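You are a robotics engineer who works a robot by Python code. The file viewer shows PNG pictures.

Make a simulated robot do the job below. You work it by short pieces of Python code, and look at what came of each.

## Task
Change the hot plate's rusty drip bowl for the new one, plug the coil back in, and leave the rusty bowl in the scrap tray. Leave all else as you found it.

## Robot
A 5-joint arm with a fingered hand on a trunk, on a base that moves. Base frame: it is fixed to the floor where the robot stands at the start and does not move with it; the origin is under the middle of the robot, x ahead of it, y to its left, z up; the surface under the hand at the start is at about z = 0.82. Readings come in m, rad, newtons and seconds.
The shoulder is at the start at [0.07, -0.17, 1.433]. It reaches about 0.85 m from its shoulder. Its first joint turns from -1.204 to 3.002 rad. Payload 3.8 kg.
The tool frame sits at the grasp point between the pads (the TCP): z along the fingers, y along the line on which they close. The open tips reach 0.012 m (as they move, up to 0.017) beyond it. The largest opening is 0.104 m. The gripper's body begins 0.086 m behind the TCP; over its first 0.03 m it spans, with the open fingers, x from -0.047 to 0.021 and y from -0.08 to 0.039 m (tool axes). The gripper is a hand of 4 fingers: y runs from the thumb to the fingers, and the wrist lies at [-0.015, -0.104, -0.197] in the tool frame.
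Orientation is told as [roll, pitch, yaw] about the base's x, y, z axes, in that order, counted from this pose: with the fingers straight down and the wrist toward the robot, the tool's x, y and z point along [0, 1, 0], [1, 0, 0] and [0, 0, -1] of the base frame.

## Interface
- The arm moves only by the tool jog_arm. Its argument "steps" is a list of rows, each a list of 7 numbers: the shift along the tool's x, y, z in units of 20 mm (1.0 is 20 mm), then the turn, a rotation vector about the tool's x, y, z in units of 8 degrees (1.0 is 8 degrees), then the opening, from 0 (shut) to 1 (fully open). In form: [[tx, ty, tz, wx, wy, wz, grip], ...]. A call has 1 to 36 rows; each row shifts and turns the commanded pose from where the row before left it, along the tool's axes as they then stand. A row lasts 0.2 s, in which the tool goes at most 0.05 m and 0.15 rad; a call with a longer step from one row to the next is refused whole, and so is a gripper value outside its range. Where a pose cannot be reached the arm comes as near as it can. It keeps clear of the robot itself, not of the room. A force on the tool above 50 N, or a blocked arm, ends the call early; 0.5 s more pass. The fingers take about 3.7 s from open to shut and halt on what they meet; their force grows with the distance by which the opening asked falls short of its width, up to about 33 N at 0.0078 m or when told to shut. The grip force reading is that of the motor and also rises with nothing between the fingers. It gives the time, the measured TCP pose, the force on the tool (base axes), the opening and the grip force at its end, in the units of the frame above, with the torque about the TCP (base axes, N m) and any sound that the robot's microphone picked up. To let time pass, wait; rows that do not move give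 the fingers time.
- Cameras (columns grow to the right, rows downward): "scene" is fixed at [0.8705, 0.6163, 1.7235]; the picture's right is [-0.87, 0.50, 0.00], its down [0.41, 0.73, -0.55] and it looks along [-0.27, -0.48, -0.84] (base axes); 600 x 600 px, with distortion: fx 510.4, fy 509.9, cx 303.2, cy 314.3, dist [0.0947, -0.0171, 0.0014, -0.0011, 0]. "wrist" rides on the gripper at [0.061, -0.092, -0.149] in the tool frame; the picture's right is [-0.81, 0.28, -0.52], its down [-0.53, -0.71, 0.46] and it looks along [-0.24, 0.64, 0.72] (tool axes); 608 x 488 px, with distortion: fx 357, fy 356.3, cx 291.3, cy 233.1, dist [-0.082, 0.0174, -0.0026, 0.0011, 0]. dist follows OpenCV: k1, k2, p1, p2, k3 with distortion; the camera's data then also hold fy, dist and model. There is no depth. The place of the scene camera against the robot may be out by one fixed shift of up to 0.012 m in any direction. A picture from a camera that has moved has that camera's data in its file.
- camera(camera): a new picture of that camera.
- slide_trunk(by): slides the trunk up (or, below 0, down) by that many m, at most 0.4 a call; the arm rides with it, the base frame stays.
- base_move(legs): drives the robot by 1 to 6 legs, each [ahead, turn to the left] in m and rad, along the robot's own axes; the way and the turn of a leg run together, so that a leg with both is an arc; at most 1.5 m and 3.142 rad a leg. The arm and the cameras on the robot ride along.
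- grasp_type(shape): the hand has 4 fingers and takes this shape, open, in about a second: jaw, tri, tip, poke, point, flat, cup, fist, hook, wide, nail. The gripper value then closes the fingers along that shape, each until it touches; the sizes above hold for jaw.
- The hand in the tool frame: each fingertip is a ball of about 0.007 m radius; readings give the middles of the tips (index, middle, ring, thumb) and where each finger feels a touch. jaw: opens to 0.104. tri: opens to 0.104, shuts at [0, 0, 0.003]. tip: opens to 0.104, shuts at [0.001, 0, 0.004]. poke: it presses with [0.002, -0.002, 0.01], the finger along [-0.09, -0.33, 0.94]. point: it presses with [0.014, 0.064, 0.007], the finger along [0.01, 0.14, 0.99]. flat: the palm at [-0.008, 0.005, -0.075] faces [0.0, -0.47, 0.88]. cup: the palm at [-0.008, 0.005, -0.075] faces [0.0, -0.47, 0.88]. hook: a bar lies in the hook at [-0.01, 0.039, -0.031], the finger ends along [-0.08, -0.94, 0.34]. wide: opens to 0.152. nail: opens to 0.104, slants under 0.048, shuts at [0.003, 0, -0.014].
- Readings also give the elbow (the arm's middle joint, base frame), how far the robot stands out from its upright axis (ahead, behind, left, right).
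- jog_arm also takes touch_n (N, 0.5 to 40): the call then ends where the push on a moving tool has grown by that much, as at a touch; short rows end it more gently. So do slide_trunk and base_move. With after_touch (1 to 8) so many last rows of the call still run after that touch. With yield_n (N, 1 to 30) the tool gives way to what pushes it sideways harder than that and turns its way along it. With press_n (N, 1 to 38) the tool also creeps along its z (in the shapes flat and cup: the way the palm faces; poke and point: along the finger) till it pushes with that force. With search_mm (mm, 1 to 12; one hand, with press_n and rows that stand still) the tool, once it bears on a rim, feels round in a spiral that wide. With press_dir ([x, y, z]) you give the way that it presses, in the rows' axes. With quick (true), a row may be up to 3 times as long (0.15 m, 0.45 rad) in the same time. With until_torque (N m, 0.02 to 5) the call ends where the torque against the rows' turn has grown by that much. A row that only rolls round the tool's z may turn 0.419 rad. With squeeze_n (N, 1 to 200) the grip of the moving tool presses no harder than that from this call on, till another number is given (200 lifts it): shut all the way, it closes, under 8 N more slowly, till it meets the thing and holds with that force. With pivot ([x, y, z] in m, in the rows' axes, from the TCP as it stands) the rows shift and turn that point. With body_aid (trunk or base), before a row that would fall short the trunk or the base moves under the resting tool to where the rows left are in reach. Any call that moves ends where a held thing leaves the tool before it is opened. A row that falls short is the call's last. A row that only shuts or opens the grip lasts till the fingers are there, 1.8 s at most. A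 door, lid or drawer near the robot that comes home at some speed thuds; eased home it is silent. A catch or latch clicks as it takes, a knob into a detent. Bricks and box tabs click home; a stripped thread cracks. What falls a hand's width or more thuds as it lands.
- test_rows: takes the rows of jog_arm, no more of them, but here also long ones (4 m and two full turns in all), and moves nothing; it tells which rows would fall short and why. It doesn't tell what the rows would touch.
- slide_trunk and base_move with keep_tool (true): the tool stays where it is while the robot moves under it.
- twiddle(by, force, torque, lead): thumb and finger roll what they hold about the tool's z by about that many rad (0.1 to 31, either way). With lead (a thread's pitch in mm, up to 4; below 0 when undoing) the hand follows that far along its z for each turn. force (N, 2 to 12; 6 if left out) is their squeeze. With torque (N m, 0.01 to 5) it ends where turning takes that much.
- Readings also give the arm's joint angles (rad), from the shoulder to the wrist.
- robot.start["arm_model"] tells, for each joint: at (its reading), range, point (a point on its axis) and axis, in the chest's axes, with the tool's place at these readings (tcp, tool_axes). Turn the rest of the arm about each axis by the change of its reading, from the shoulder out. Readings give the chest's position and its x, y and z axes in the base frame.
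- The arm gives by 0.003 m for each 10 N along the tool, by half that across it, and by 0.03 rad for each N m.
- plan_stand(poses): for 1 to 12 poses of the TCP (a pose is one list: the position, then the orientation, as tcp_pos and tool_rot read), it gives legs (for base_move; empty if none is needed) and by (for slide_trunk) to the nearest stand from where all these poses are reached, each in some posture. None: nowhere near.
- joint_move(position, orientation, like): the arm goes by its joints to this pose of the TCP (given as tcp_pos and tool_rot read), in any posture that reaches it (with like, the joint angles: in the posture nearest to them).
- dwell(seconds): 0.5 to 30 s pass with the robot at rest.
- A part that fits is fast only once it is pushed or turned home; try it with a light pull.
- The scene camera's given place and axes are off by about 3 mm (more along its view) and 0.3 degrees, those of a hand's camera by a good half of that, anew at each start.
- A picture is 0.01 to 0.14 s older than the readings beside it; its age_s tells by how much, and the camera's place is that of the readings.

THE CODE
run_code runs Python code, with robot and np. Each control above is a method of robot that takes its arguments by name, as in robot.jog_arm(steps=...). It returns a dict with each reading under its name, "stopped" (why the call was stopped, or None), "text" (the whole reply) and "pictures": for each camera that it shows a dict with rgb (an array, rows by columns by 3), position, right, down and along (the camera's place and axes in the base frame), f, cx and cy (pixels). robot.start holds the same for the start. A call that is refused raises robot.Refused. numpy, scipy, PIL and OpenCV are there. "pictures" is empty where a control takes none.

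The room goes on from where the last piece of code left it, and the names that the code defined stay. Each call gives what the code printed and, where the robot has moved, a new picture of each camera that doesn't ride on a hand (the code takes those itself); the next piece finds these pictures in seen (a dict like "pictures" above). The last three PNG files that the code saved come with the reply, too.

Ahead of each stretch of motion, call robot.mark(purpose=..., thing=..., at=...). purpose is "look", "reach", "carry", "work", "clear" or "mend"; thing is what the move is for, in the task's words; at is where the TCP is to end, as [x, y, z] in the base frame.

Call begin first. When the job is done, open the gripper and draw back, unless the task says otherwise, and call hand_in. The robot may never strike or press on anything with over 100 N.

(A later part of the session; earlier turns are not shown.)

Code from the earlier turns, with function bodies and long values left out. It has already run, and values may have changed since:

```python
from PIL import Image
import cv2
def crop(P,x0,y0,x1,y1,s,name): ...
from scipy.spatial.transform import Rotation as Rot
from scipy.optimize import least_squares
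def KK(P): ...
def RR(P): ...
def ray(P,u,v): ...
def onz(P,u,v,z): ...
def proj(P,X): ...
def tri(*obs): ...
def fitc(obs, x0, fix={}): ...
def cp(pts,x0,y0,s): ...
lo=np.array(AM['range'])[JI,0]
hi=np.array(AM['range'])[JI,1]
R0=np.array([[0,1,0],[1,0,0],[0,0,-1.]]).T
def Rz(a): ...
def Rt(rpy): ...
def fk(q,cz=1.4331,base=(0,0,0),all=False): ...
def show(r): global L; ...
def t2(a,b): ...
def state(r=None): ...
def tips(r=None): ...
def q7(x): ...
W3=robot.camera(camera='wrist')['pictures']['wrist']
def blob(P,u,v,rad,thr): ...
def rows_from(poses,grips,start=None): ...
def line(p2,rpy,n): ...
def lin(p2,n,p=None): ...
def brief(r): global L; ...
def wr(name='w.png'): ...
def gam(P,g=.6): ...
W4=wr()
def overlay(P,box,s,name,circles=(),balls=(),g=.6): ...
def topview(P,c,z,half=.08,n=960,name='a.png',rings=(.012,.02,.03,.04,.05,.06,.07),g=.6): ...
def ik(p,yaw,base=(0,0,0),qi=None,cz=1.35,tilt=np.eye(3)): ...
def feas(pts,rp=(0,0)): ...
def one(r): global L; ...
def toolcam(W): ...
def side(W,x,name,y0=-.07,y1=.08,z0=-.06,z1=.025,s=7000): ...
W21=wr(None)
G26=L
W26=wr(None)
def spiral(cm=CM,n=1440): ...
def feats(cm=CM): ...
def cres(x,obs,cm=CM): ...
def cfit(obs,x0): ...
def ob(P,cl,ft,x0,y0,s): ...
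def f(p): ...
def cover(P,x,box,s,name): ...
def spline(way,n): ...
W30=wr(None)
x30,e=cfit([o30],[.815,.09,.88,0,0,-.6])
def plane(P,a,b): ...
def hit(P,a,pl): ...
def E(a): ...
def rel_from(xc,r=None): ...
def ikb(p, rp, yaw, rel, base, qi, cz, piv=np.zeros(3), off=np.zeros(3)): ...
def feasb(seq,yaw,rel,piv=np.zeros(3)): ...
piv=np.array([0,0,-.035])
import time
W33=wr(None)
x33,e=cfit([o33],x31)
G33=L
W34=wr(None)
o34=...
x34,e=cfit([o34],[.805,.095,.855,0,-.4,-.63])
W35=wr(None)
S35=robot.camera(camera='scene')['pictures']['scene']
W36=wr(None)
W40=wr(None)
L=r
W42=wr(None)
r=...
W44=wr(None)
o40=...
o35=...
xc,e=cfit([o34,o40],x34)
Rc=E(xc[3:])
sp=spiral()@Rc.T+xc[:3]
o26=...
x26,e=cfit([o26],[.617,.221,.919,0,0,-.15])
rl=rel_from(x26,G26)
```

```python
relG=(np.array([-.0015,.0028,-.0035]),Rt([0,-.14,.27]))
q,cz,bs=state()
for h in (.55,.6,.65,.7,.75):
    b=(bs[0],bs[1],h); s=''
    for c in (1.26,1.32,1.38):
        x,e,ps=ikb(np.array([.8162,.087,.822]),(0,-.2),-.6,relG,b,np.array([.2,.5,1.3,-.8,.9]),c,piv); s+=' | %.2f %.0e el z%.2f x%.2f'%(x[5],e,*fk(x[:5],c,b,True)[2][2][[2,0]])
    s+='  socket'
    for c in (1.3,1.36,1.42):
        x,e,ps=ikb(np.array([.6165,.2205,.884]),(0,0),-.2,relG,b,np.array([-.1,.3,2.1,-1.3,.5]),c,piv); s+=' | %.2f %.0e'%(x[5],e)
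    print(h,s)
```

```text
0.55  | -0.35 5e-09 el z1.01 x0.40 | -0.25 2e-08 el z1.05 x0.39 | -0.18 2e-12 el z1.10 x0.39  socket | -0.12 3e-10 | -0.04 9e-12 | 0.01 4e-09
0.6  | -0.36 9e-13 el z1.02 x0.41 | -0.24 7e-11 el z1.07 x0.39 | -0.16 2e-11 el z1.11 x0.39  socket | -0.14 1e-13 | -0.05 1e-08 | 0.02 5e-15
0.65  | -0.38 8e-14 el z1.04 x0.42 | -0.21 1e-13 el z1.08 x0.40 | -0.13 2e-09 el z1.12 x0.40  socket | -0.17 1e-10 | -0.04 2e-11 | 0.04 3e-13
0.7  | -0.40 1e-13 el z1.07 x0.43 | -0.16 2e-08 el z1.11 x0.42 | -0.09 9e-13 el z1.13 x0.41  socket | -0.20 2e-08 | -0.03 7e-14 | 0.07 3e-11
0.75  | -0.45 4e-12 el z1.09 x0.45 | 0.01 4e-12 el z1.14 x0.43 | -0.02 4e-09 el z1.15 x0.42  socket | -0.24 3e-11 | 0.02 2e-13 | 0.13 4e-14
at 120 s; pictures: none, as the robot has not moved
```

```python
from scipy.optimize import brentq
relG=(np.array([-.0015,.003,-.0035]),Rt([.02,-.13,.28]))
def solve_cz(p,R,base,qi,czi=1.3):
    def res(x):
        P,Rm=fk(x[:5],x[5],base); return np.r_[P-p,.3*Rot.from_matrix(Rm@R.T).as_rotvec()]
    s=least_squares(res,np.r_[qi,czi],bounds=(np.r_[lo,.55],np.r_[hi,1.487])); return s.x,np.linalg.norm(s.fun)
def handpose(pp,rpy,rel=None):
    rel=rel or relG; Rc=E(rpy); return np.array(pp)+Rc@(rel[0]-piv),Rc@rel[1]
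for h in (.5,.55,.6,.65,.7):
    b=(bs[0],bs[1],h)
    for tl in (-.15,-.08,0):
        x,e=solve_cz(*handpose([.8162,.087,.822],[0,tl,-.63]),b,np.array([.2,.6,1.4,-1,1.]))
        pts=fk(x[:5],x[5],b,True)[2]; print(h,tl,x.round(2),'%.0e'%e,pts[2],pts[3])
    x,e=solve_cz(*handpose([.6165,.2205,.884],[0,0,-.16]),b,np.array([-.1,.3,2.1,-1.3,.5])); print('   socket',x.round(2),'%.0e'%e,fk(x[:5],x[5],b,True)[2][2])
```

```text
0.5 -0.15 [ 0.38  0.68  1.79 -1.53  0.79  1.12] 1e-10 [ 0.4514 -0.0052  0.887 ] [0.6643 0.1347 1.0148]
0.5 -0.08 [ 0.31  0.63  1.65 -1.37  0.84  1.2 ] 1e-10 [ 0.433  -0.0004  0.9456] [0.6755 0.1266 1.0249]
0.5 0 [ 0.29  0.56  1.42 -1.16  0.85  1.28] 1e-13 [0.4232 0.0156 1.016 ] [0.689  0.1168 1.0352]
   socket [-0.06  0.35  2.29 -1.51  0.54  1.28] 2e-08 [0.3038 0.0237 0.9585]
0.55 -0.15 [ 0.23  0.73  1.74 -1.4   0.93  1.17] 1e-08 [ 0.438  -0.0194  0.9357] [0.6643 0.1347 1.0148]
0.55 -0.08 [ 0.21  0.67  1.59 -1.26  0.94  1.24] 1e-11 [ 0.4273 -0.0077  0.9855] [0.6755 0.1266 1.0249]
0.55 0 [ 0.23  0.59  1.34 -1.06  0.92  1.32] 8e-12 [0.4233 0.0147 1.0497] [0.689  0.1168 1.0352]
   socket [-0.15  0.43  2.26 -1.42  0.65  1.3 ] 9e-10 [ 0.3043 -0.0003  0.9927]
0.6 -0.15 [ 0.12  0.78  1.7  -1.31  1.05  1.21] 4e-09 [ 0.434  -0.0286  0.9762] [0.6643 0.1347 1.0148]
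0.6 -0.08 [ 0.12  0.71  1.54 -1.17  1.04  1.27] 2e-12 [ 0.4267 -0.0123  1.0196] [0.6755 0.1266 1.0249]
0.6 0 [ 0.17  0.63  1.28 -0.98  1.    1.34] 1e-13 [0.4261 0.0155 1.0786] [0.689  0.1168 1.0352]
   socket [-0.23  0.51  2.24 -1.36  0.77  1.32] 8e-13 [ 0.313  -0.0212  1.0216]
0.65 -0.15 [ 0.02  0.83  1.66 -1.24  1.16  1.24] 4e-15 [ 0.4351 -0.0346  1.0121] [0.6643 0.1347 1.0148]
0.65 -0.08 [ 0.05  0.75  1.49 -1.1   1.13  1.3 ] 8e-12 [ 0.4293 -0.0148  1.0498] [0.6755 0.1266 1.0249]
0.65 0 [ 0.12  0.65  1.21 -0.91  1.07  1.37] 5e-10 [0.4307 0.0178 1.1039] [0.689  0.1168 1.0352]
   socket [-0.3   0.59  2.23 -1.31  0.9   1.33] 4e-10 [ 0.3276 -0.04    1.0486]
0.7 -0.15 [-0.07  0.88  1.62 -1.18  1.28  1.26] 7e-14 [ 0.4395 -0.0379  1.0448] [0.6643 0.1347 1.0148]
0.7 -0.08 [-0.02  0.79  1.44 -1.04  1.22  1.32] 2e-10 [ 0.434  -0.0155  1.077 ] [0.6755 0.1266 1.0249]
0.7 0 [ 0.08  0.68  1.15 -0.84  1.14  1.39] 1e-13 [0.4363 0.0215 1.1263] [0.689  0.1168 1.0352]
   socket [-0.37  0.69  2.24 -1.29  1.04  1.33] 3e-09 [ 0.3475 -0.0567  1.0759]
at 120 s; pictures: none, as the robot has not moved
```

```python
robot.mark(purpose='carry',thing='new bowl',at=[.6165,.2213,.898])
r=robot.base_move(legs=[[0,float(.65-bs[2])]]); one(r); print(state())
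rows=rows_from(feas(spline([[.66,.216,.958],[.6165,.2213,.932]],13),(0,-.031)),.25)
t=robot.test_rows(steps=rows)['text']; print(t)
if t.startswith('every'):
    r=robot.jog_arm(steps=rows); one(r); print(fk(*state())[0])
time.sleep(.3)
W45=wr(None); overlay(W45,(0,140,410,488),2,'a.png',[(.6166,.2207,.903,.06)],[],g=.8)
S=robot.camera(camera='scene')['pictures']['scene']; crop(gam(S),270,280,362,385,10,'b.png')
```

```text
[0.8214, 0.1985, 0.9681] [0.0, -0.032, -0.251] F [-0.3, 0.4, -0.1] T [-0.01, 0.0, 0.02] w 0.0312 17.6 None None
    tips [[0.0095, 0.0224, 0.0037], [-0.0093, 0.0238, 0.0043], [-0.0251, -0.0036, -0.0667], [-0.0004, -0.025, 0.0031]] 
    touch [[0.0067, 0.0182, 0.004], [-0.0075, 0.0204, 0.0034], None, [0.0013, -0.02, 0.0027]]
(array([ 0.325,  0.52 ,  1.278, -1.161,  0.848]), np.float64(1.4377), (np.float64(0.0975), np.float64(0.2367), np.float64(0.6535007754799496)))
yaw -0.251 -> 0.154 q [-0.28  0.46  1.93 -1.1   0.76]
every row is in reach
fingertips at the last pose, as now bent (base frame): [[0.637, 0.233, 0.929], [0.642, 0.216, 0.929], [0.614, 0.195, 0.998], [0.591, 0.217, 0.929]]
[0.6148, 0.2185, 0.9339] [-0.001, -0.032, 0.153] F [0.8, 0.3, -1.5] T [-0.02, 0.03, 0.01] w 0.0312 17.5 None None
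    tips [[0.0095, 0.0224, 0.0037], [-0.0093, 0.0238, 0.0043], [-0.0251, -0.0036, -0.0667], [-0.0004, -0.025, 0.0031]] 
    touch [[0.007, 0.0184, 0.0044], [-0.0072, 0.0201, 0.0033], None, [0.0014, -0.0203, 0.0038]]
[0.6157 0.2197 0.933 ]
at 126 s; pictures: scene, a.png, b.png
```

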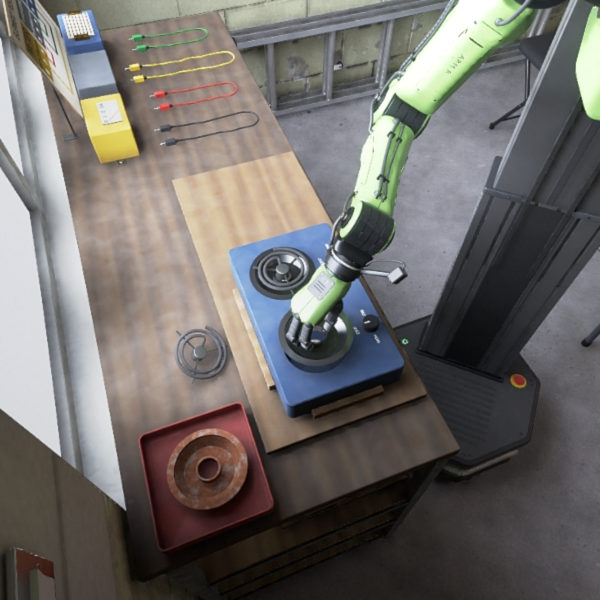

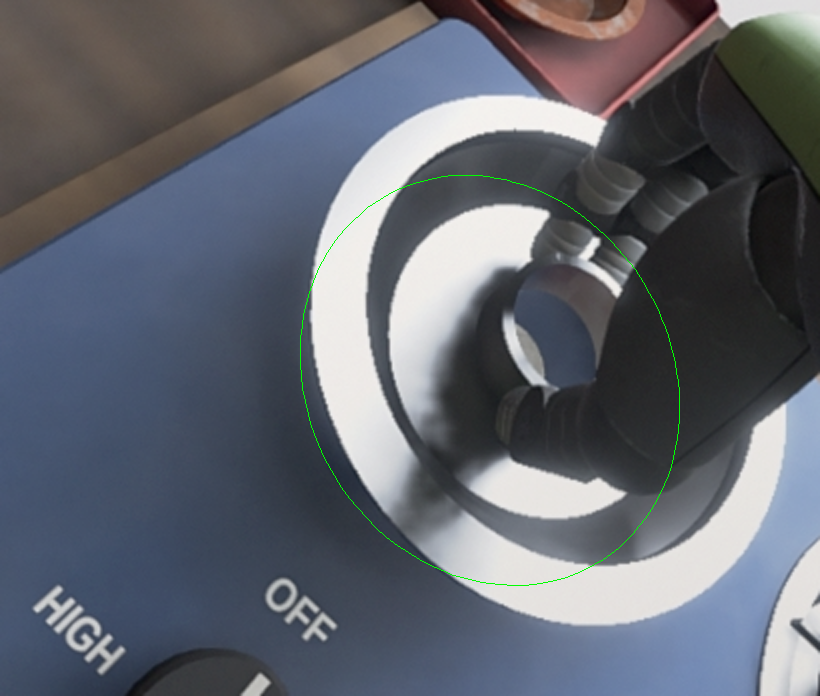

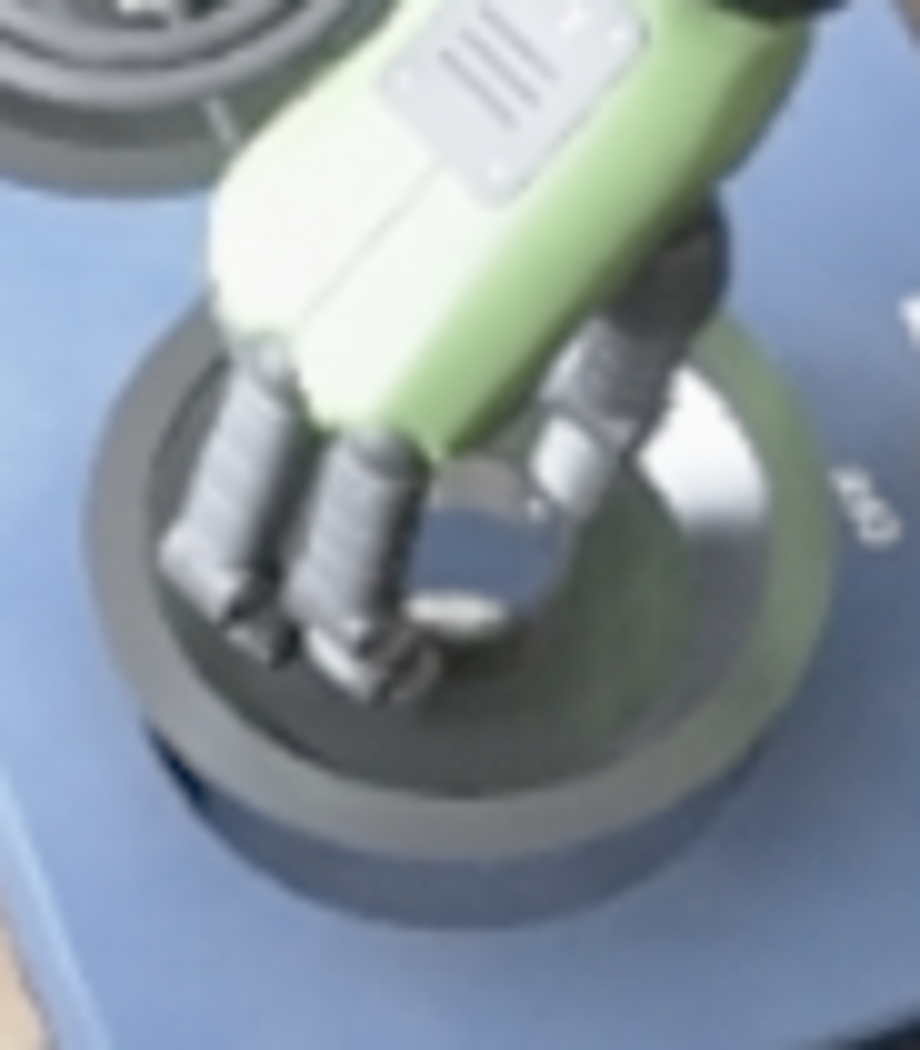

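```python
ZP=.903
def patch(P,c,half,res=.00025,z=ZP):
    n=int(2*half/res); u=(np.arange(n)-n/2+.5)*res
    X=c[0]+u[:,None]+0*u[None,:]; Y=c[1]+u[None,:]+0*u[:,None]
    m=proj(P,np.c_[X.ravel(),Y.ravel(),np.full(n*n,z)]).reshape(n,n,2).astype(np.float32)
    g=cv2.remap(P['rgb'].astype(np.float32)[...,0],m[...,0],m[...,1],cv2.INTER_CUBIC,borderMode=cv2.BORDER_REPLICATE)
    return cv2.GaussianBlur(g,(0,0),2)-cv2.GaussianBlur(g,(0,0),12)
def shift(P,Ref,c,half=.014,m=.006,res=.00025):
    t=patch(Ref,c,half); s=patch(P,c,half+m); R=cv2.matchTemplate(s,t,cv2.TM_CCOEFF_NORMED)
    i,j=np.unravel_index(R.argmax(),R.shape); return (np.array([i,j])-(np.array(R.shape)-1)/2)*res,R.max()
cOFF=onz(W35,130+75/4,210+935/4,ZP); cHIGH=onz(W45,80/2,140+635/2,ZP); print(cOFF,cHIGH)
hl=[onz(W35,*cp([a],130,210,4)[0],.8955) for a in [(441,417),(504,483)]]; print('holes',hl,np.mean(hl,0))
sk=cp([(377,420),(390,380),(420,357),(460,350),(505,362),(545,400),(566,460),(560,510)],130,210,4)
for z in (.894,.896,.898): print(fitc([(W35,sk)],[.6,.2,.9,.016],{'z':z}))
for n in 'W26 W28 W29 W36 W37 W45'.split(): print(n,shift(globals()[n],W35,cOFF),shift(globals()[n],W35,cHIGH))
def circ6(P,pts,r_,x0):
    def res(x):
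        n=E([x[3],x[4],0])[:,2]; out=[]
        for u,v in pts:
            d=ray(P,u,v); X=P['position']+d*(n@(x[:3]-P['position']))/(n@d); out.append((np.linalg.norm(X-x[:3])-r_)*1e3)
        return out
    s=least_squares(res,x0); return s.x,np.sqrt(np.mean(s.fun**2))
f45=cp([(310,300),(330,200),(400,122),(500,95),(590,112),(335,430),(400,530),(490,598),(600,626),(700,595),(765,520),(786,430)],0,140,2)
f36=cp([(72,330),(100,190),(200,62),(350,16),(480,42),(100,480),(190,640),(330,760),(510,805),(660,760),(750,660)],130,180,3)
print(circ6(W45,f45,.0675,[.616,.22,.94,0,0])); print(circ6(W36,f36,.0675,[.616,.22,.905,0,0]))
print(fitc([(W45,f45)],[.6,.2,.9,.06],{'z':.9405}),fitc([(W36,f36)],[.6,.2,.9,.06],{'z':.905}))
```

```text
[0.5346 0.2319 0.903 ] [0.5105 0.2658 0.903 ]
holes [array([0.6167, 0.2279, 0.8955]), array([0.6145, 0.2145, 0.8955])] [0.6156 0.2212 0.8955]
(array([0.6163, 0.2207, 0.894 , 0.0161]), np.float64(0.38556864294452925))
(array([0.6152, 0.2211, 0.896 , 0.016 ]), np.float64(0.3855686429444999))
(array([0.6141, 0.2216, 0.898 , 0.0158]), np.float64(0.3855686429444866))
W26 (array([-0.0013,  0.0005]), np.float32(0.882243)) (array([-0.001 ,  0.0003]), np.float32(0.9922755))
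W28 (array([0., 0.]), np.float32(0.866983)) (array([0., 0.]), np.float32(0.8220422))
W29 (array([ 0.0003, -0.0003]), np.float32(0.9028764)) (array([0., 0.]), np.float32(0.59715056))
W36 (array([-0.0005, -0.0005]), np.float32(0.94941163)) (array([-0.0008, -0.0003]), np.float32(0.9933107))
W37 (array([-0.0015, -0.0003]), np.float32(0.98952264)) (array([-0.0015, -0.0003]), np.float32(0.9940949))
W45 (array([-0.001 ,  0.0003]), np.float32(0.9836637)) (array([-0.0013,  0.0003]), np.float32(0.9903569))
(array([0.6149, 0.2186, 0.9415, 0.0007, 0.0092]), np.float64(0.24186273752023865))
(array([0.6154, 0.2201, 0.9053, 0.0006, 0.0206]), np.float64(0.11584036090181768))
(array([0.6156, 0.2182, 0.9405, 0.0679]), np.float64(0.5613335419162212)) (array([0.6155, 0.2199, 0.905 , 0.0674]), np.float64(0.6422087367155452))
at 126 s; pictures: none, as the robot has not moved
```

```python
robot.mark(purpose='carry',thing='new bowl',at=[.6148,.2213,.898])
p=np.array(L['tcp_pos'])
def feasd(d,rp,n=1):
    # feasible increments from the present pose (difference of two model poses, so reading noise drops out)
    q,cz,bs=state(); p0,Rn=fk(q,cz,bs); e0=Rot.from_matrix(Rn@R0.T).as_euler('xyz'); x=np.r_[q,e0[2]]; out=[]
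    for t in np.arange(1,n+1)/n:
        a=e0[:2]+np.array(rp)*t; P=p0+np.array(d)*t
        x,e=ik(P,x[5],bs,qi=x[:5],cz=cz,tilt=R0.T@Rt([a[0],a[1],0])); assert e<1e-3
        out.append((P,Rt([a[0],a[1],x[5]])))
    return out,(p0,Rn)
def nudge(d,g,rp=(0,0),n=1,**k):
    ps,st=feasd(d,rp,n); r=robot.jog_arm(steps=rows_from(ps,g,st),**k); one(r); return r
nudge([-.0004,.0027,-.004],.25,n=2)
r=robot.slide_trunk(by=-.036,touch_n=3); one(r); print(fk(*state())[0])
W46=wr(None); overlay(W46,(110,180,410,488),3,'a.png',[(.6156,.2212,.905,.0675)],[],g=.8)
S=robot.camera(camera='scene')['pictures']['scene']; crop(gam(S),270,280,362,385,10,'b.png')
```

```text
[0.6167, 0.2227, 0.9287] [0.003, -0.031, 0.164] F [0.7, 0.3, -0.5] T [0.01, 0.02, -0.01] w 0.0312 18.2 None None
    tips [[0.0095, 0.0224, 0.0037], [-0.0093, 0.0238, 0.0043], [-0.0251, -0.0036, -0.0667], [-0.0004, -0.025, 0.0031]] 
    touch [[0.0064, 0.0179, 0.0044], [-0.0078, 0.019, 0.0042], None, [0.0015, -0.0207, 0.0029]]
[0.6157, 0.2227, 0.898] [0.003, -0.031, 0.162] F [-0.3, -0.5, 0.4] T [0.01, -0.02, -0.02] w 0.031 17.4 None the force on the tool changed by as much as was asked; the commanded pose is now the measured one
    tips [[0.0095, 0.0224, 0.0037], [-0.0098, 0.0236, 0.0036], [-0.0251, -0.0036, -0.0667], [-0.0004, -0.025, 0.0031]] 
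    touch [[0.0061, 0.0177, 0.0038], [-0.0078, 0.0203, 0.0039], None, [-0.0002, -0.0212, 0.0028]]
[0.6173 0.224  0.8975]
at 129 s; pictures: scene, a.png, b.png
```

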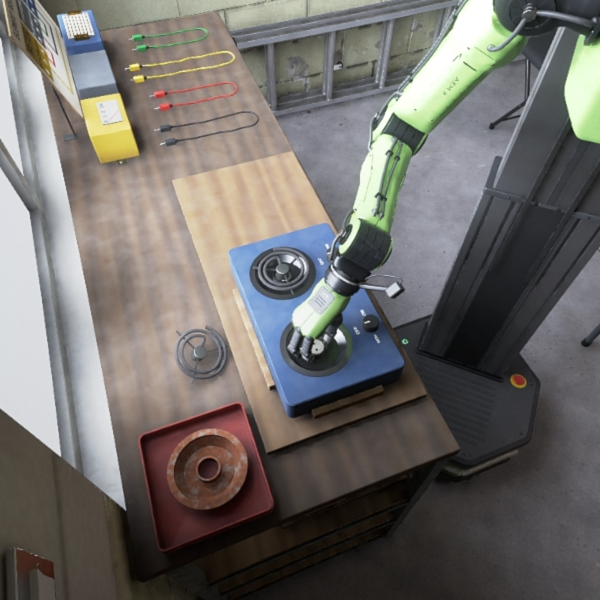

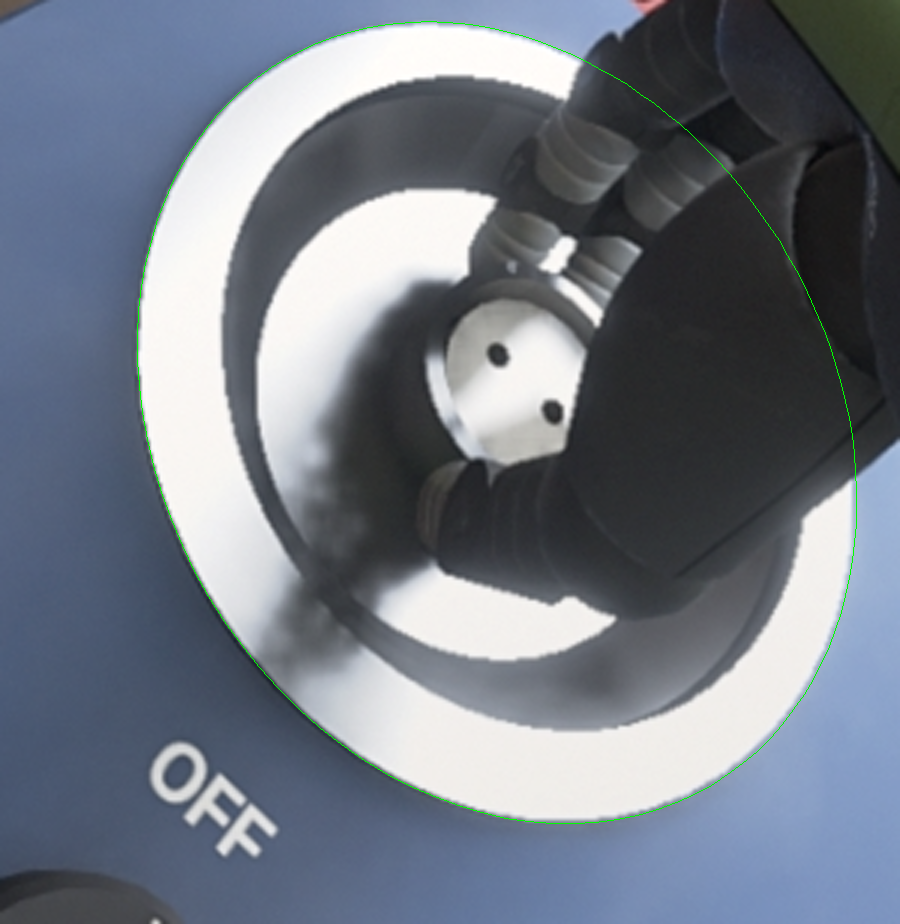

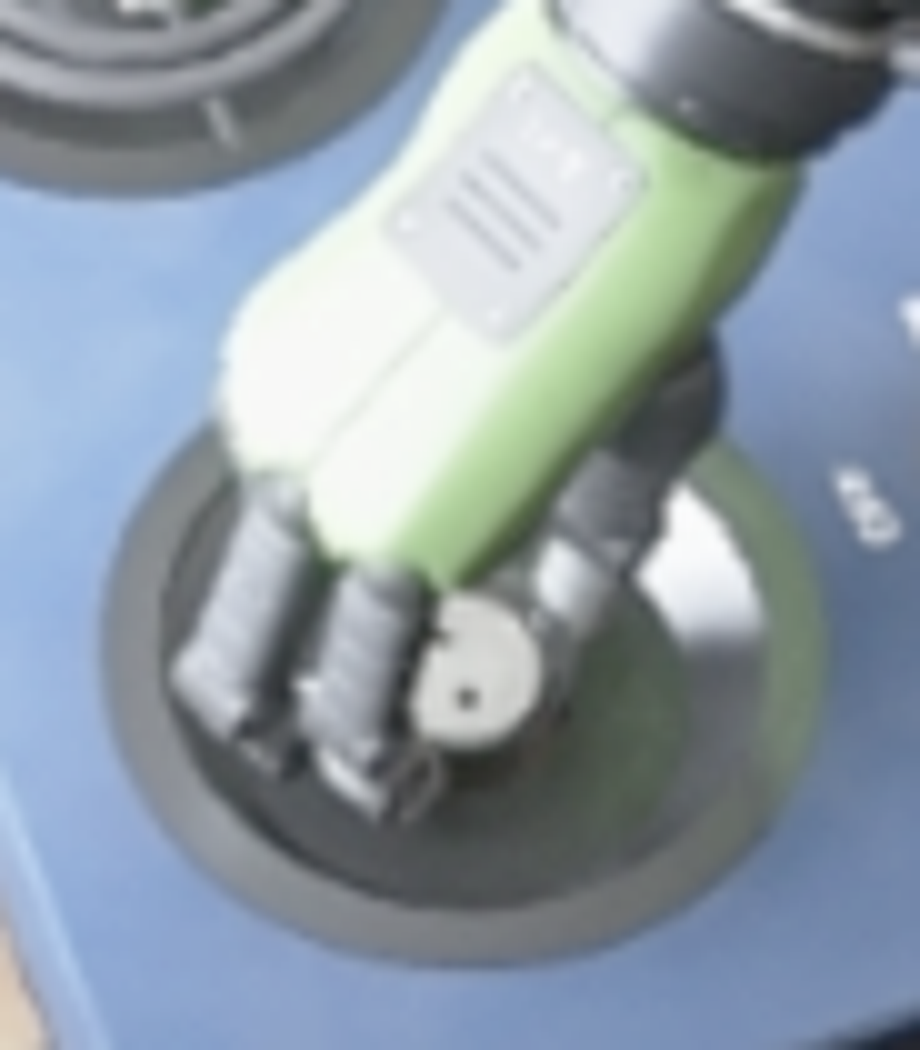

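```python
robot.mark(purpose='clear',thing='new bowl',at=[.6157,.2227,.93])
r=robot.jog_arm(steps=[[0,0,0,0,0,0,.44]]*2); one(r)
r=robot.slide_trunk(by=.033); one(r); print(state())
W47=wr(None); overlay(W47,(110,180,410,488),3,'a.png',[(.6156,.2212,.905,.0675)],[],g=.9)
def dens(P,n=20): P=np.array(P); return np.vstack([np.linspace(P[i],P[i+1],n) for i in range(len(P)-1)])
fing=dens([(.012,-.02),(-.002,-.005),(-.005,0),(-.004,.004),(0,.009),(.0094,.0031),(.0167,-.0012),(.031,-.022)])
thum=dens([(-.003,-.014),(.0045,.001),(.003,.006),(-.003,.0095),(-.016,-.012)])
def r2(a): return np.array([[np.cos(a),np.sin(a)],[-np.sin(a),np.cos(a)]])
def sd(X):
    q=np.abs(X-[0,.0225])-[.012,.0125]; hub=np.linalg.norm(np.maximum(q,0),axis=1)+np.minimum(q.max(1),0)
    tb=np.min([np.linalg.norm(X-[x,.0315],axis=1)-.0035 for x in (.036,.046,-.041,-.051)],0); return hub.min(),tb.min()
def prof(psi,half):
    return ((fing+[half,.0035])*[1,-1])@r2(psi).T,((thum+[-half,.0025])*[1,-1])@r2(psi).T
for psi in (-.26,):
  F,Tm=prof(psi,.021)
  for phi in (-.55,-.45,-.35,-.25,-.15,-.1):
    s=''
    for x in np.arange(-.026,.002,.002):
        for z in np.arange(.06,.02,-.0002):
            a=sd((F+[x,z])@r2(phi)); b=sd((Tm+[x,z])@r2(phi))
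            if min(a+b)<0: break
        if a[1]<0: s+=' | x%.0f z%.1f f%.1f t%.1f'%(x*1e3,z*1e3,a[0]*1e3,b[0]*1e3)
    print(psi,phi,s)
```

```text
[0.6153, 0.2229, 0.898] [0.003, -0.031, 0.164] F [0.45, -0.13, 1.08] T [-0.01, 0.0, 0.02] w 0.0467 0.0 None None
    tips [[0.0096, 0.0294, 0.0039], [-0.0087, 0.0296, 0.0041], [-0.0247, -0.0066, -0.0562], [-0.0003, -0.0319, 0.0029]] 
    touch [None, None, None, [0.0039, -0.0354, 0.0124]]
[0.616, 0.2229, 0.9299] [0.003, -0.031, 0.164] F [-0.4, -0.6, 1.2] T [-0.02, 0.01, 0.0] w 0.0452 0.0 None None
    tips [[0.0096, 0.0294, 0.0039], [-0.0087, 0.0296, 0.0041], [-0.0247, -0.0066, -0.0562], [0.0013, -0.0304, 0.0028]] 
    touch None
(array([-0.274,  0.454,  1.925, -1.087,  0.742]), np.float64(1.4397), (np.float64(0.0976), np.float64(0.2367), np.float64(0.6527812135970127)))
-0.26 -0.55  | x-26 z39.6 f0.7 t13.1 | x-24 z41.8 f3.7 t12.0 | x-22 z43.8 f6.5 t11.4 | x-20 z46.0 f9.5 t11.5 | x-18 z48.0 f12.3 t11.5 | x-16 z50.2 f15.3 t11.7 | x-14 z52.4 f18.3 t12.4 | x-12 z54.4 f21.1 t13.0 | x-10 z55.6 f23.4 t13.0 | x-8 z55.6 f24.8 t11.9 | x-6 z57.0 f27.2 t12.1 | x-4 z59.2 f30.2 t12.9 | x-2 z60.0 f32.2 t12.6 | x-0 z60.0 f33.8 t11.5
-0.26 -0.45  | x-20 z39.8 f2.5 t9.2 | x-18 z41.8 f5.2 t7.7 | x-16 z43.8 f8.0 t7.0 | x-14 z45.8 f10.7 t7.0 | x-12 z48.0 f13.7 t7.1 | x-10 z50.2 f16.6 t7.4 | x-8 z52.2 f19.4 t8.2 | x-6 z53.8 f22.0 t8.8 | x-4 z54.0 f23.7 t8.1 | x-2 z53.4 f24.9 t6.7 | x-0 z55.6 f27.8 t7.8
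-0.26 -0.35  | x-16 z37.4 f1.5 t7.8 | x-14 z39.4 f4.2 t5.9 | x-12 z41.4 f6.9 t3.9 | x-10 z43.4 f9.7 t2.6 | x-8 z45.6 f12.5 t2.8 | x-6 z47.8 f15.3 t2.9 | x-4 z49.8 f18.1 t3.4 | x-2 z51.6 f20.7 t4.4 | x-0 z52.0 f22.6 t4.1
-0.26 -0.25  | x-12 z34.8 f1.0 t7.5 | x-10 z36.8 f3.4 t5.0 | x-8 z38.8 f6.0 t2.8 | x-6 z40.8 f8.7 t0.8
-0.26 -0.15  | x-8 z32.0 f1.2 t7.1 | x-6 z34.0 f3.4 t4.9 | x-4 z36.2 f5.7 t2.6
-0.26 -0.1  | x-4 z32.8 f3.6 t4.4 | x-2 z34.8 f5.8 t2.2
at 132 s; pictures: scene, a.png
```

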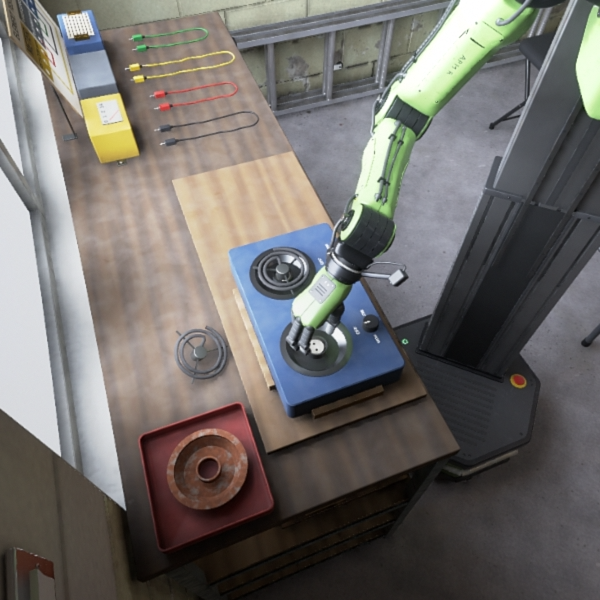

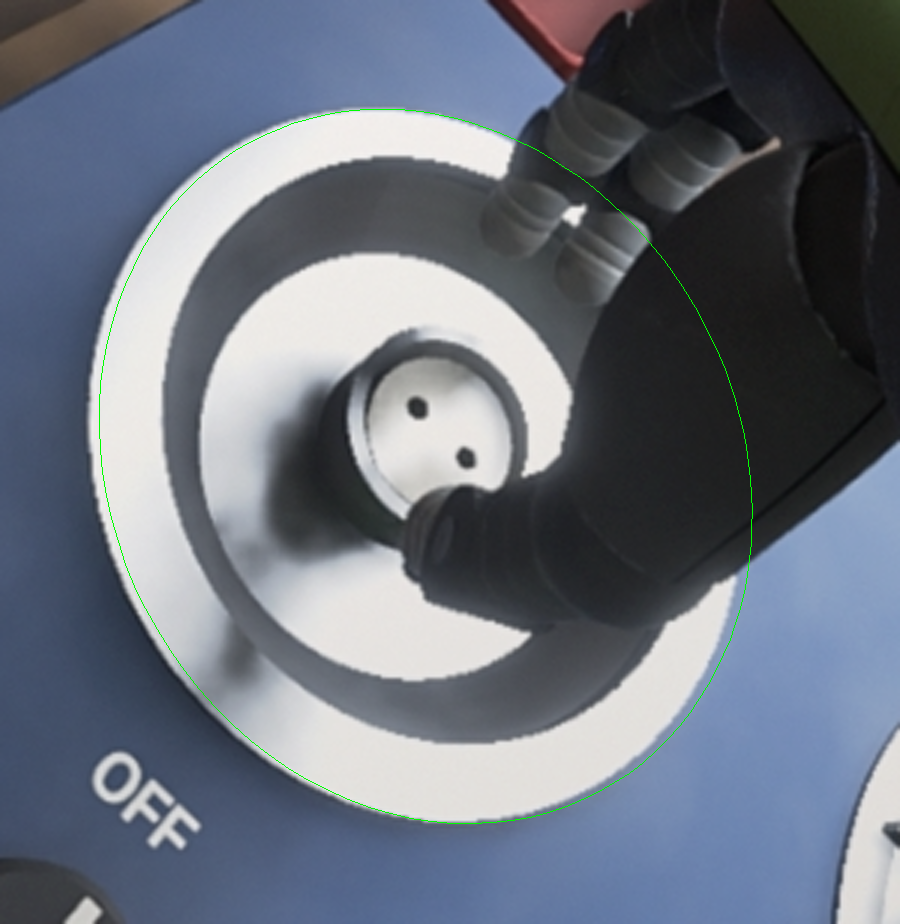

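```python
q,cz,bs=state(); PM=np.array([.8162,.0865,.8225]); yc=-.63
Rh=E([0,-.13,yc])@relG[1]; eh=Rot.from_matrix(Rh@R0.T).as_euler('xyz'); print(eh)
Pend=PM+Rz(yc)@[-.007,.003,.032]; Pst=PM+Rz(yc)@[-.0255,.007,.044]
x,e=solve_cz(Pend,Rh,bs,np.array([.05,.8,1.6,-1.2,1.1])); czf=x[5]; print(x,e)
print(ik(Pst,eh[2],bs,qi=x[:5],cz=czf,tilt=R0.T@Rt([eh[0],eh[1],0])))
Ph=Pst+[0,0,cz-czf]; print(Ph)
robot.mark(purpose='reach',thing='coil',at=Pend.round(4).tolist())
rows=rows_from(feas(spline([[.66,.195,.975],Ph],16),eh[:2]),np.r_[np.linspace(.41,.275,5),[.275]*11])
t=robot.test_rows(steps=rows)['text']; print(t)
```

```text
[-0.017  -0.2548 -0.3429]
[ 0.0185  0.8131  1.6167 -1.2017  1.1654  1.2579] 7.518292106818501e-13
(array([ 0.0041,  0.8132,  1.7014, -1.2658,  1.1658, -0.3283]), np.float64(5.113499591575265e-14))
[0.7997 0.1072 1.0483]
yaw 0.164 -> -0.329 q [ 0.01  0.81  1.7  -1.27  1.17]
every row is in reach
fingertips at the last pose, as now bent (base frame): [[0.831, 0.106, 1.053], [0.825, 0.089, 1.053], [0.772, 0.092, 1.102], [0.773, 0.118, 1.039]]
at 132 s; pictures: scene
```

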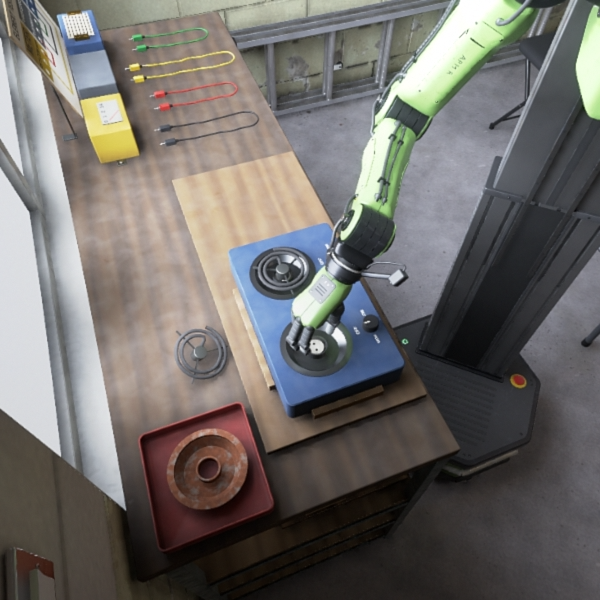

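```python
r=robot.jog_arm(steps=rows,squeeze_n=200); one(r)
r=robot.slide_trunk(by=float(Pst[2]+.02-L['tcp_pos'][2])); one(r); print(fk(*state())[0],state())
time.sleep(.3)
W48=wr(None); overlay(W48,(100,170,400,488),3,'b.png',[],tips()[[0,1,3]])
S48=robot.camera(camera='scene')['pictures']['scene']; crop(gam(S48,.9),150,305,245,395,11,'c.png')
cover(W48,xc,(130,200,380,470),4,'a.png')
```

```text
[0.7988, 0.1066, 1.0483] [-0.017, -0.253, -0.332] F [0.8, -0.2, -1.4] T [0.04, 0.01, 0.0] w 0.0275 0.1 None None
    tips [[0.0091, 0.0208, 0.0033], [-0.0092, 0.0224, 0.0041], [-0.0245, -0.0066, -0.0551], [0.0, -0.0227, 0.0035]] 
    touch None
[0.7986, 0.1075, 0.8876] [-0.018, -0.252, -0.329] F [0.6, -0.2, 0.9] T [0.01, 0.0, 0.01] w 0.0275 0.1 None None
    tips [[0.0091, 0.0208, 0.0033], [-0.0092, 0.0224, 0.0041], [-0.0245, -0.0066, -0.0551], [0.0, -0.0227, 0.0035]] 
    touch None
[0.7992 0.1076 0.8884] (array([ 0.009,  0.812,  1.705, -1.276,  1.162]), np.float64(1.278), (np.float64(0.0972), np.float64(0.2363), np.float64(0.6527812135970127)))
at 137 s; pictures: scene, b.png, c.png, a.png
```

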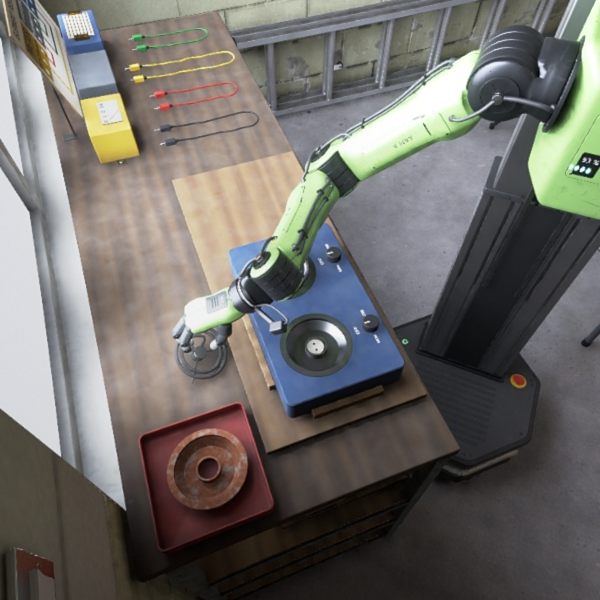

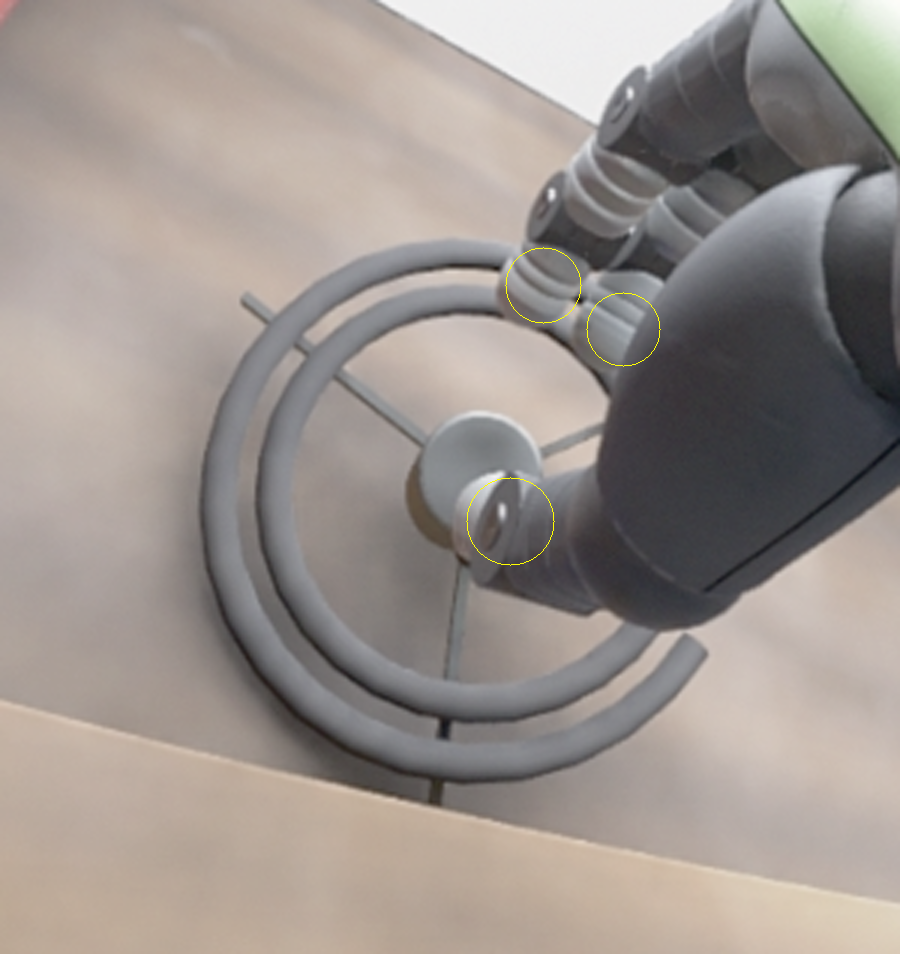

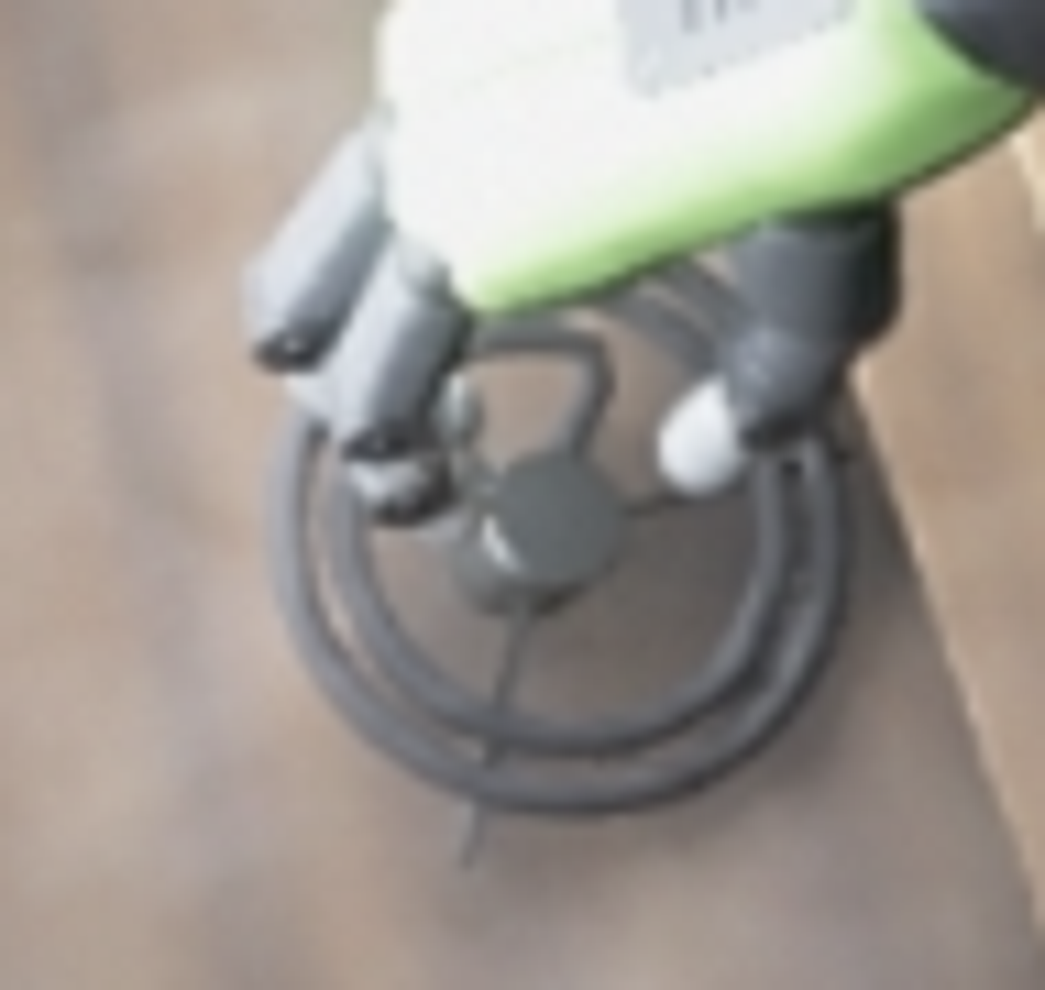

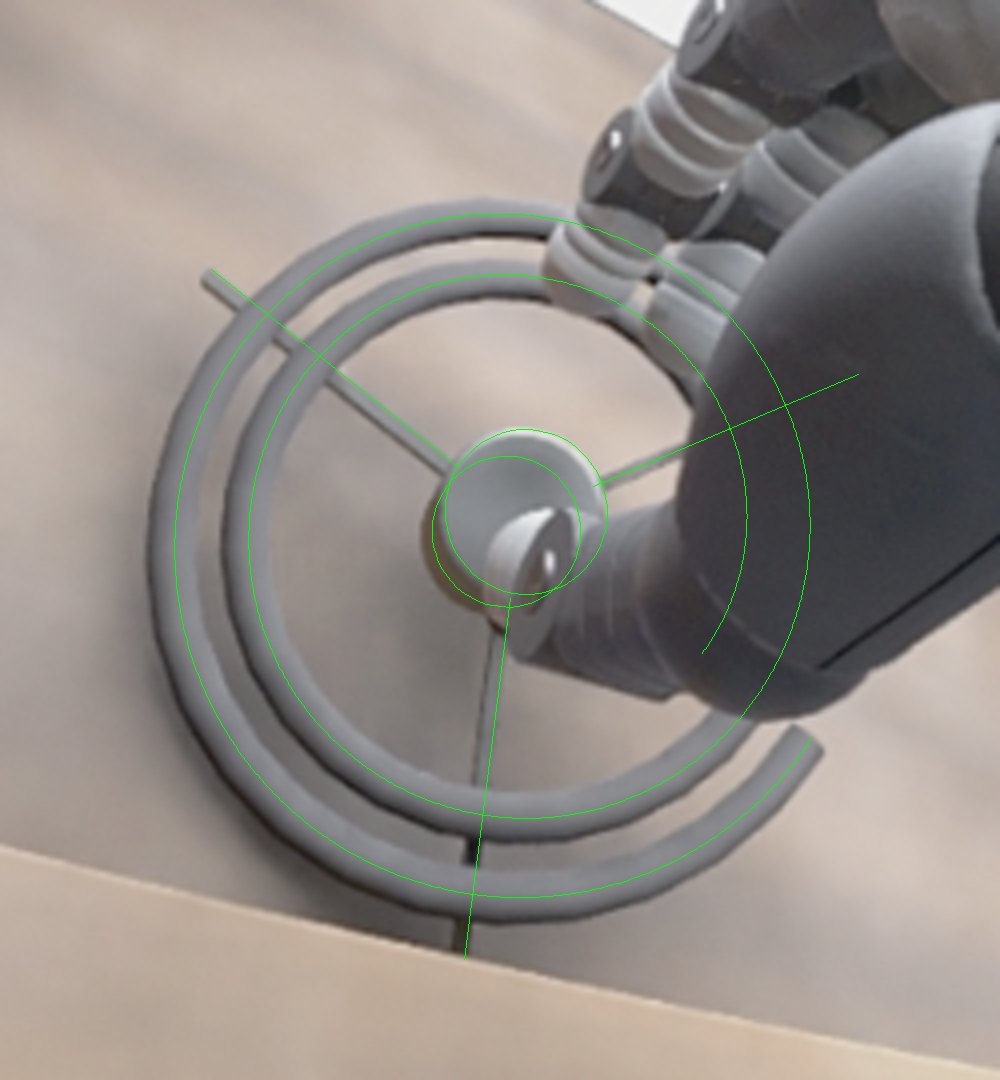

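```python
MP=dict(r0=.0335,dr=.0102,zt=-.0035,rt=.0035,zs=-.007,hs=.005,ws=.0012,rh=.012,lh=.024,ph=0.)
def handmask(P,polys=None):
    m=np.zeros(P['rgb'].shape[:2],np.uint8)
    polys=polys or [[(262,262),(272,228),(292,190),(350,160),(608,160),(608,488),(420,488),(400,330),(375,350),(352,376),(322,388),(290,380),(252,368),(246,345),(252,322),(266,306),(296,304),(296,296),(262,286)]]
    for p in polys: cv2.fillPoly(m,[np.array(p,np.int32)],1)
    return m
TS=np.linspace(.15,4*np.pi-.05,260); HS=np.linspace(0,2*np.pi,40,endpoint=False)
def sil(x,P,mp):
    R=E(x[3:6]); c=R.T@(P['position']-x[:3]); X=[];Tn=[];K=[]
    r=mp['r0']+mp['dr']*TS/(2*np.pi); a=TS-np.pi/2
    C=np.c_[r*np.cos(a),r*np.sin(a),0*a+mp['zt']]; T=np.gradient(C,axis=0); T/=np.linalg.norm(T,axis=1)[:,None]
    n=np.cross(T,C-c); n/=np.linalg.norm(n,axis=1)[:,None]
    for s in (1,-1): X.append(C+s*mp['rt']*n); Tn.append(T); K+=[0]*len(C)
    for ang in (90,210,-30):
        d=np.array([np.cos(np.radians(ang)),np.sin(np.radians(ang)),0]); l=np.array([-d[1],d[0],0]); sg=np.sign(c@l)
        rr=np.arange(.014,.0595,.001)[:,None]
        X.append(rr*d-sg*mp['ws']*l+[0,0,mp['zs']]); X.append(rr*d+sg*mp['ws']*l+[0,0,mp['zs']-mp['hs']]); Tn+=[0*rr+d]*2; K+=[1]*(2*len(rr))
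    az=np.arctan2(c[1],c[0])
    a=az+np.linspace(np.pi/2,3*np.pi/2,24); X.append(np.c_[mp['rh']*np.cos(a),mp['rh']*np.sin(a),0*a]); Tn.append(np.c_[-np.sin(a),np.cos(a),0*a]); K+=[2]*24
    a=az+np.linspace(-np.pi/2,np.pi/2,24); X.append(np.c_[mp['rh']*np.cos(a),mp['rh']*np.sin(a),0*a-mp['lh']]); Tn.append(np.c_[-np.sin(a),np.cos(a),0*a]); K+=[3]*24
    for s in (1,-1):
        a=az+s*np.arccos(mp['rh']/max(np.hypot(*c[:2]),.02)); z=-np.linspace(.002,.022,11)
        X.append(np.c_[0*z+mp['rh']*np.cos(a),0*z+mp['rh']*np.sin(a),z]); Tn.append(np.tile([0,0,1.],(11,1))); K+=[4]*11
    return np.vstack(X)@R.T+x[:3],np.vstack(Tn)@R.T,np.array(K),C@R.T+x[:3]
def match(x,P,mp,rng,mask,kinds):
    X,T,K,C=sil(x,P,mp); U=proj(P,X); D=proj(P,X+T*1e-4)-U; D/=np.linalg.norm(D,axis=1)[:,None]; N=np.c_[D[:,1],-D[:,0]]
    h,w=mask.shape; ok=(U[:,0]>6)&(U[:,0]<w-6)&(U[:,1]>6)&(U[:,1]<h-6)&np.isin(K,kinds)
    Ui=np.clip(U.round().astype(int),0,[w-1,h-1]); ok&=mask[Ui[:,1],Ui[:,0]]==0
    sc=P['f']/np.linalg.norm(x[:3]-P['position']); UC=proj(P,C); R=E(x[3:6]); UH=proj(P,np.linspace(0,-mp['lh'],12)[:,None]*R[:,2]+x[:3])
    dC=np.linalg.norm(U[:,None]-UC[None],axis=2).min(1); dH=np.linalg.norm(U[:,None]-UH[None],axis=2).min(1)
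    ok&=(K!=1)|((dC>mp['rt']*sc+2)&(dH>mp['rh']*sc+2))
    s=np.arange(-rng,rng+.01,.125); im=cv2.GaussianBlur((P['rgb'].astype(np.float32)/255)**.7,(0,0),.5)
    def samp(o):
        M=(U[:,None]+N[:,None]*(s[None,:,None]+o)).astype(np.float32); return cv2.remap(im,M[...,0],M[...,1],cv2.INTER_CUBIC)
    G=np.linalg.norm(samp(.6)-samp(-.6),axis=2); i=G.argmax(1); ok&=(i>0)&(i<len(s)-1)&(G.max(1)>.035)
    return ok,U+N*s[i][:,None],N
def eres(x,P,mp,m):
    ok,V,N=m; return ((proj(P,sil(x,P,mp)[0][ok])-V[ok])*N[ok]).sum(1)
def track(P,x,mask=None,kinds=(0,1,2,4),rngs=(4,3,2,1.5,1.5),mp=None):
    mp=mp or MP; mask=handmask(P) if mask is None else mask; x=np.array(x,float); S=np.array([1e-3]*3+[.02]*3)
    for g in rngs:
        m=match(x,P,mp,g,mask,kinds); s=least_squares(lambda d:eres(x+d*S,P,mp,m),np.zeros(6),loss='cauchy',f_scale=g/4); x=x+s.x*S
    return x,(int((np.abs(s.fun)<.5).sum()),len(s.fun)),m
def tover(P,x,m,name,box=(160,200,400,460),s=4):
    x0,y0,x1,y1=box; im=cv2.resize(gam(P)['rgb'][y0:y1,x0:x1],None,fx=s,fy=s,interpolation=cv2.INTER_CUBIC).copy()
    for u,o in zip((proj(P,sil(x,P,MP)[0])-[x0,y0]+.5)*s,m[0]): cv2.circle(im,(int(u[0]),int(u[1])),1,(0,255,0) if o else (255,0,0),-1)
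    Image.fromarray(im).save(name)
V=[(W48,xc),(W40,[.804,.1007,.8537,-.17,-.57,-.55]),(W34,x34),(W30,x30),(W33,x33),(W3,[.6187,.2208,.918,0,0,-.158]),(W21,[.6156,.2226,.919,0,0,-.158]),(W4,[.6158,.2217,.919,0,0,-.158])]
XS=[track(P,x)[0] for P,x in V]; keys=list(MP)[:9]
for it in range(3):
    ms=[match(x,P,MP,1.8,handmask(P),(0,1,2,3,4) if i<5 else (0,1,2,4)) for i,((P,_),x) in enumerate(zip(V,XS))]
    S=np.array([1e-3]*3+[.02]*3)
    def f(d):
        mp=dict(MP); mp.update({k:MP[k]+d[i]*1e-3 for i,k in enumerate(keys)})
        return np.concatenate([eres(x+d[9+6*i:15+6*i]*S,P,mp,m) for i,((P,_),x,m) in enumerate(zip(V,XS,ms))])
    s=least_squares(f,np.zeros(9+6*len(V)),loss='cauchy',f_scale=.4,max_nfev=12)
    MP.update({k:MP[k]+s.x[i]*1e-3 for i,k in enumerate(keys)}); XS=[x+s.x[9+6*i:15+6*i]*S for i,x in enumerate(XS)]
print({k:round(v,5) for k,v in MP.items()},np.median(np.abs(s.fun)))
for x in XS: print(x)
x26,qual,m=track(W26,x26); print('W26',x26,qual); tover(W26,x26,m,'a.png'); tover(W33,XS[4],ms[4],'b.png')
```

```text
{'r0': np.float64(0.02848), 'dr': np.float64(0.00881), 'zt': np.float64(-0.00216), 'rt': np.float64(0.00289), 'zs': np.float64(-0.00485), 'hs': np.float64(0.00448), 'ws': np.float64(0.00068), 'rh': np.float64(0.01063), 'lh': np.float64(0.01855), 'ph': 0.0} 0.19226511907871036
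[ 0.7892  0.116   0.8741 -0.1368 -0.4938 -0.5675]
[ 0.7956  0.1104  0.8899 -0.146  -0.5112 -0.5641]
[ 0.7932  0.1092  0.8784 -0.1587 -0.5261 -0.5611]
[ 0.8006  0.1002  0.8954 -0.0064 -0.0309 -0.5389]
[ 0.805   0.0978  0.8766  0.0046  0.0019 -0.6269]
[ 0.6043  0.2285  0.9558  0.0061  0.0007 -0.1536]
[ 0.6018  0.2299  0.9427  0.0088  0.0136 -0.1831]
[ 0.6029  0.2289  0.9414  0.0073  0.015  -0.196 ]
W26 [ 0.6129  0.2201  0.9204 -0.054  -0.0322 -0.2238] (79, 141)
at 137 s; pictures: a.png, b.png
```

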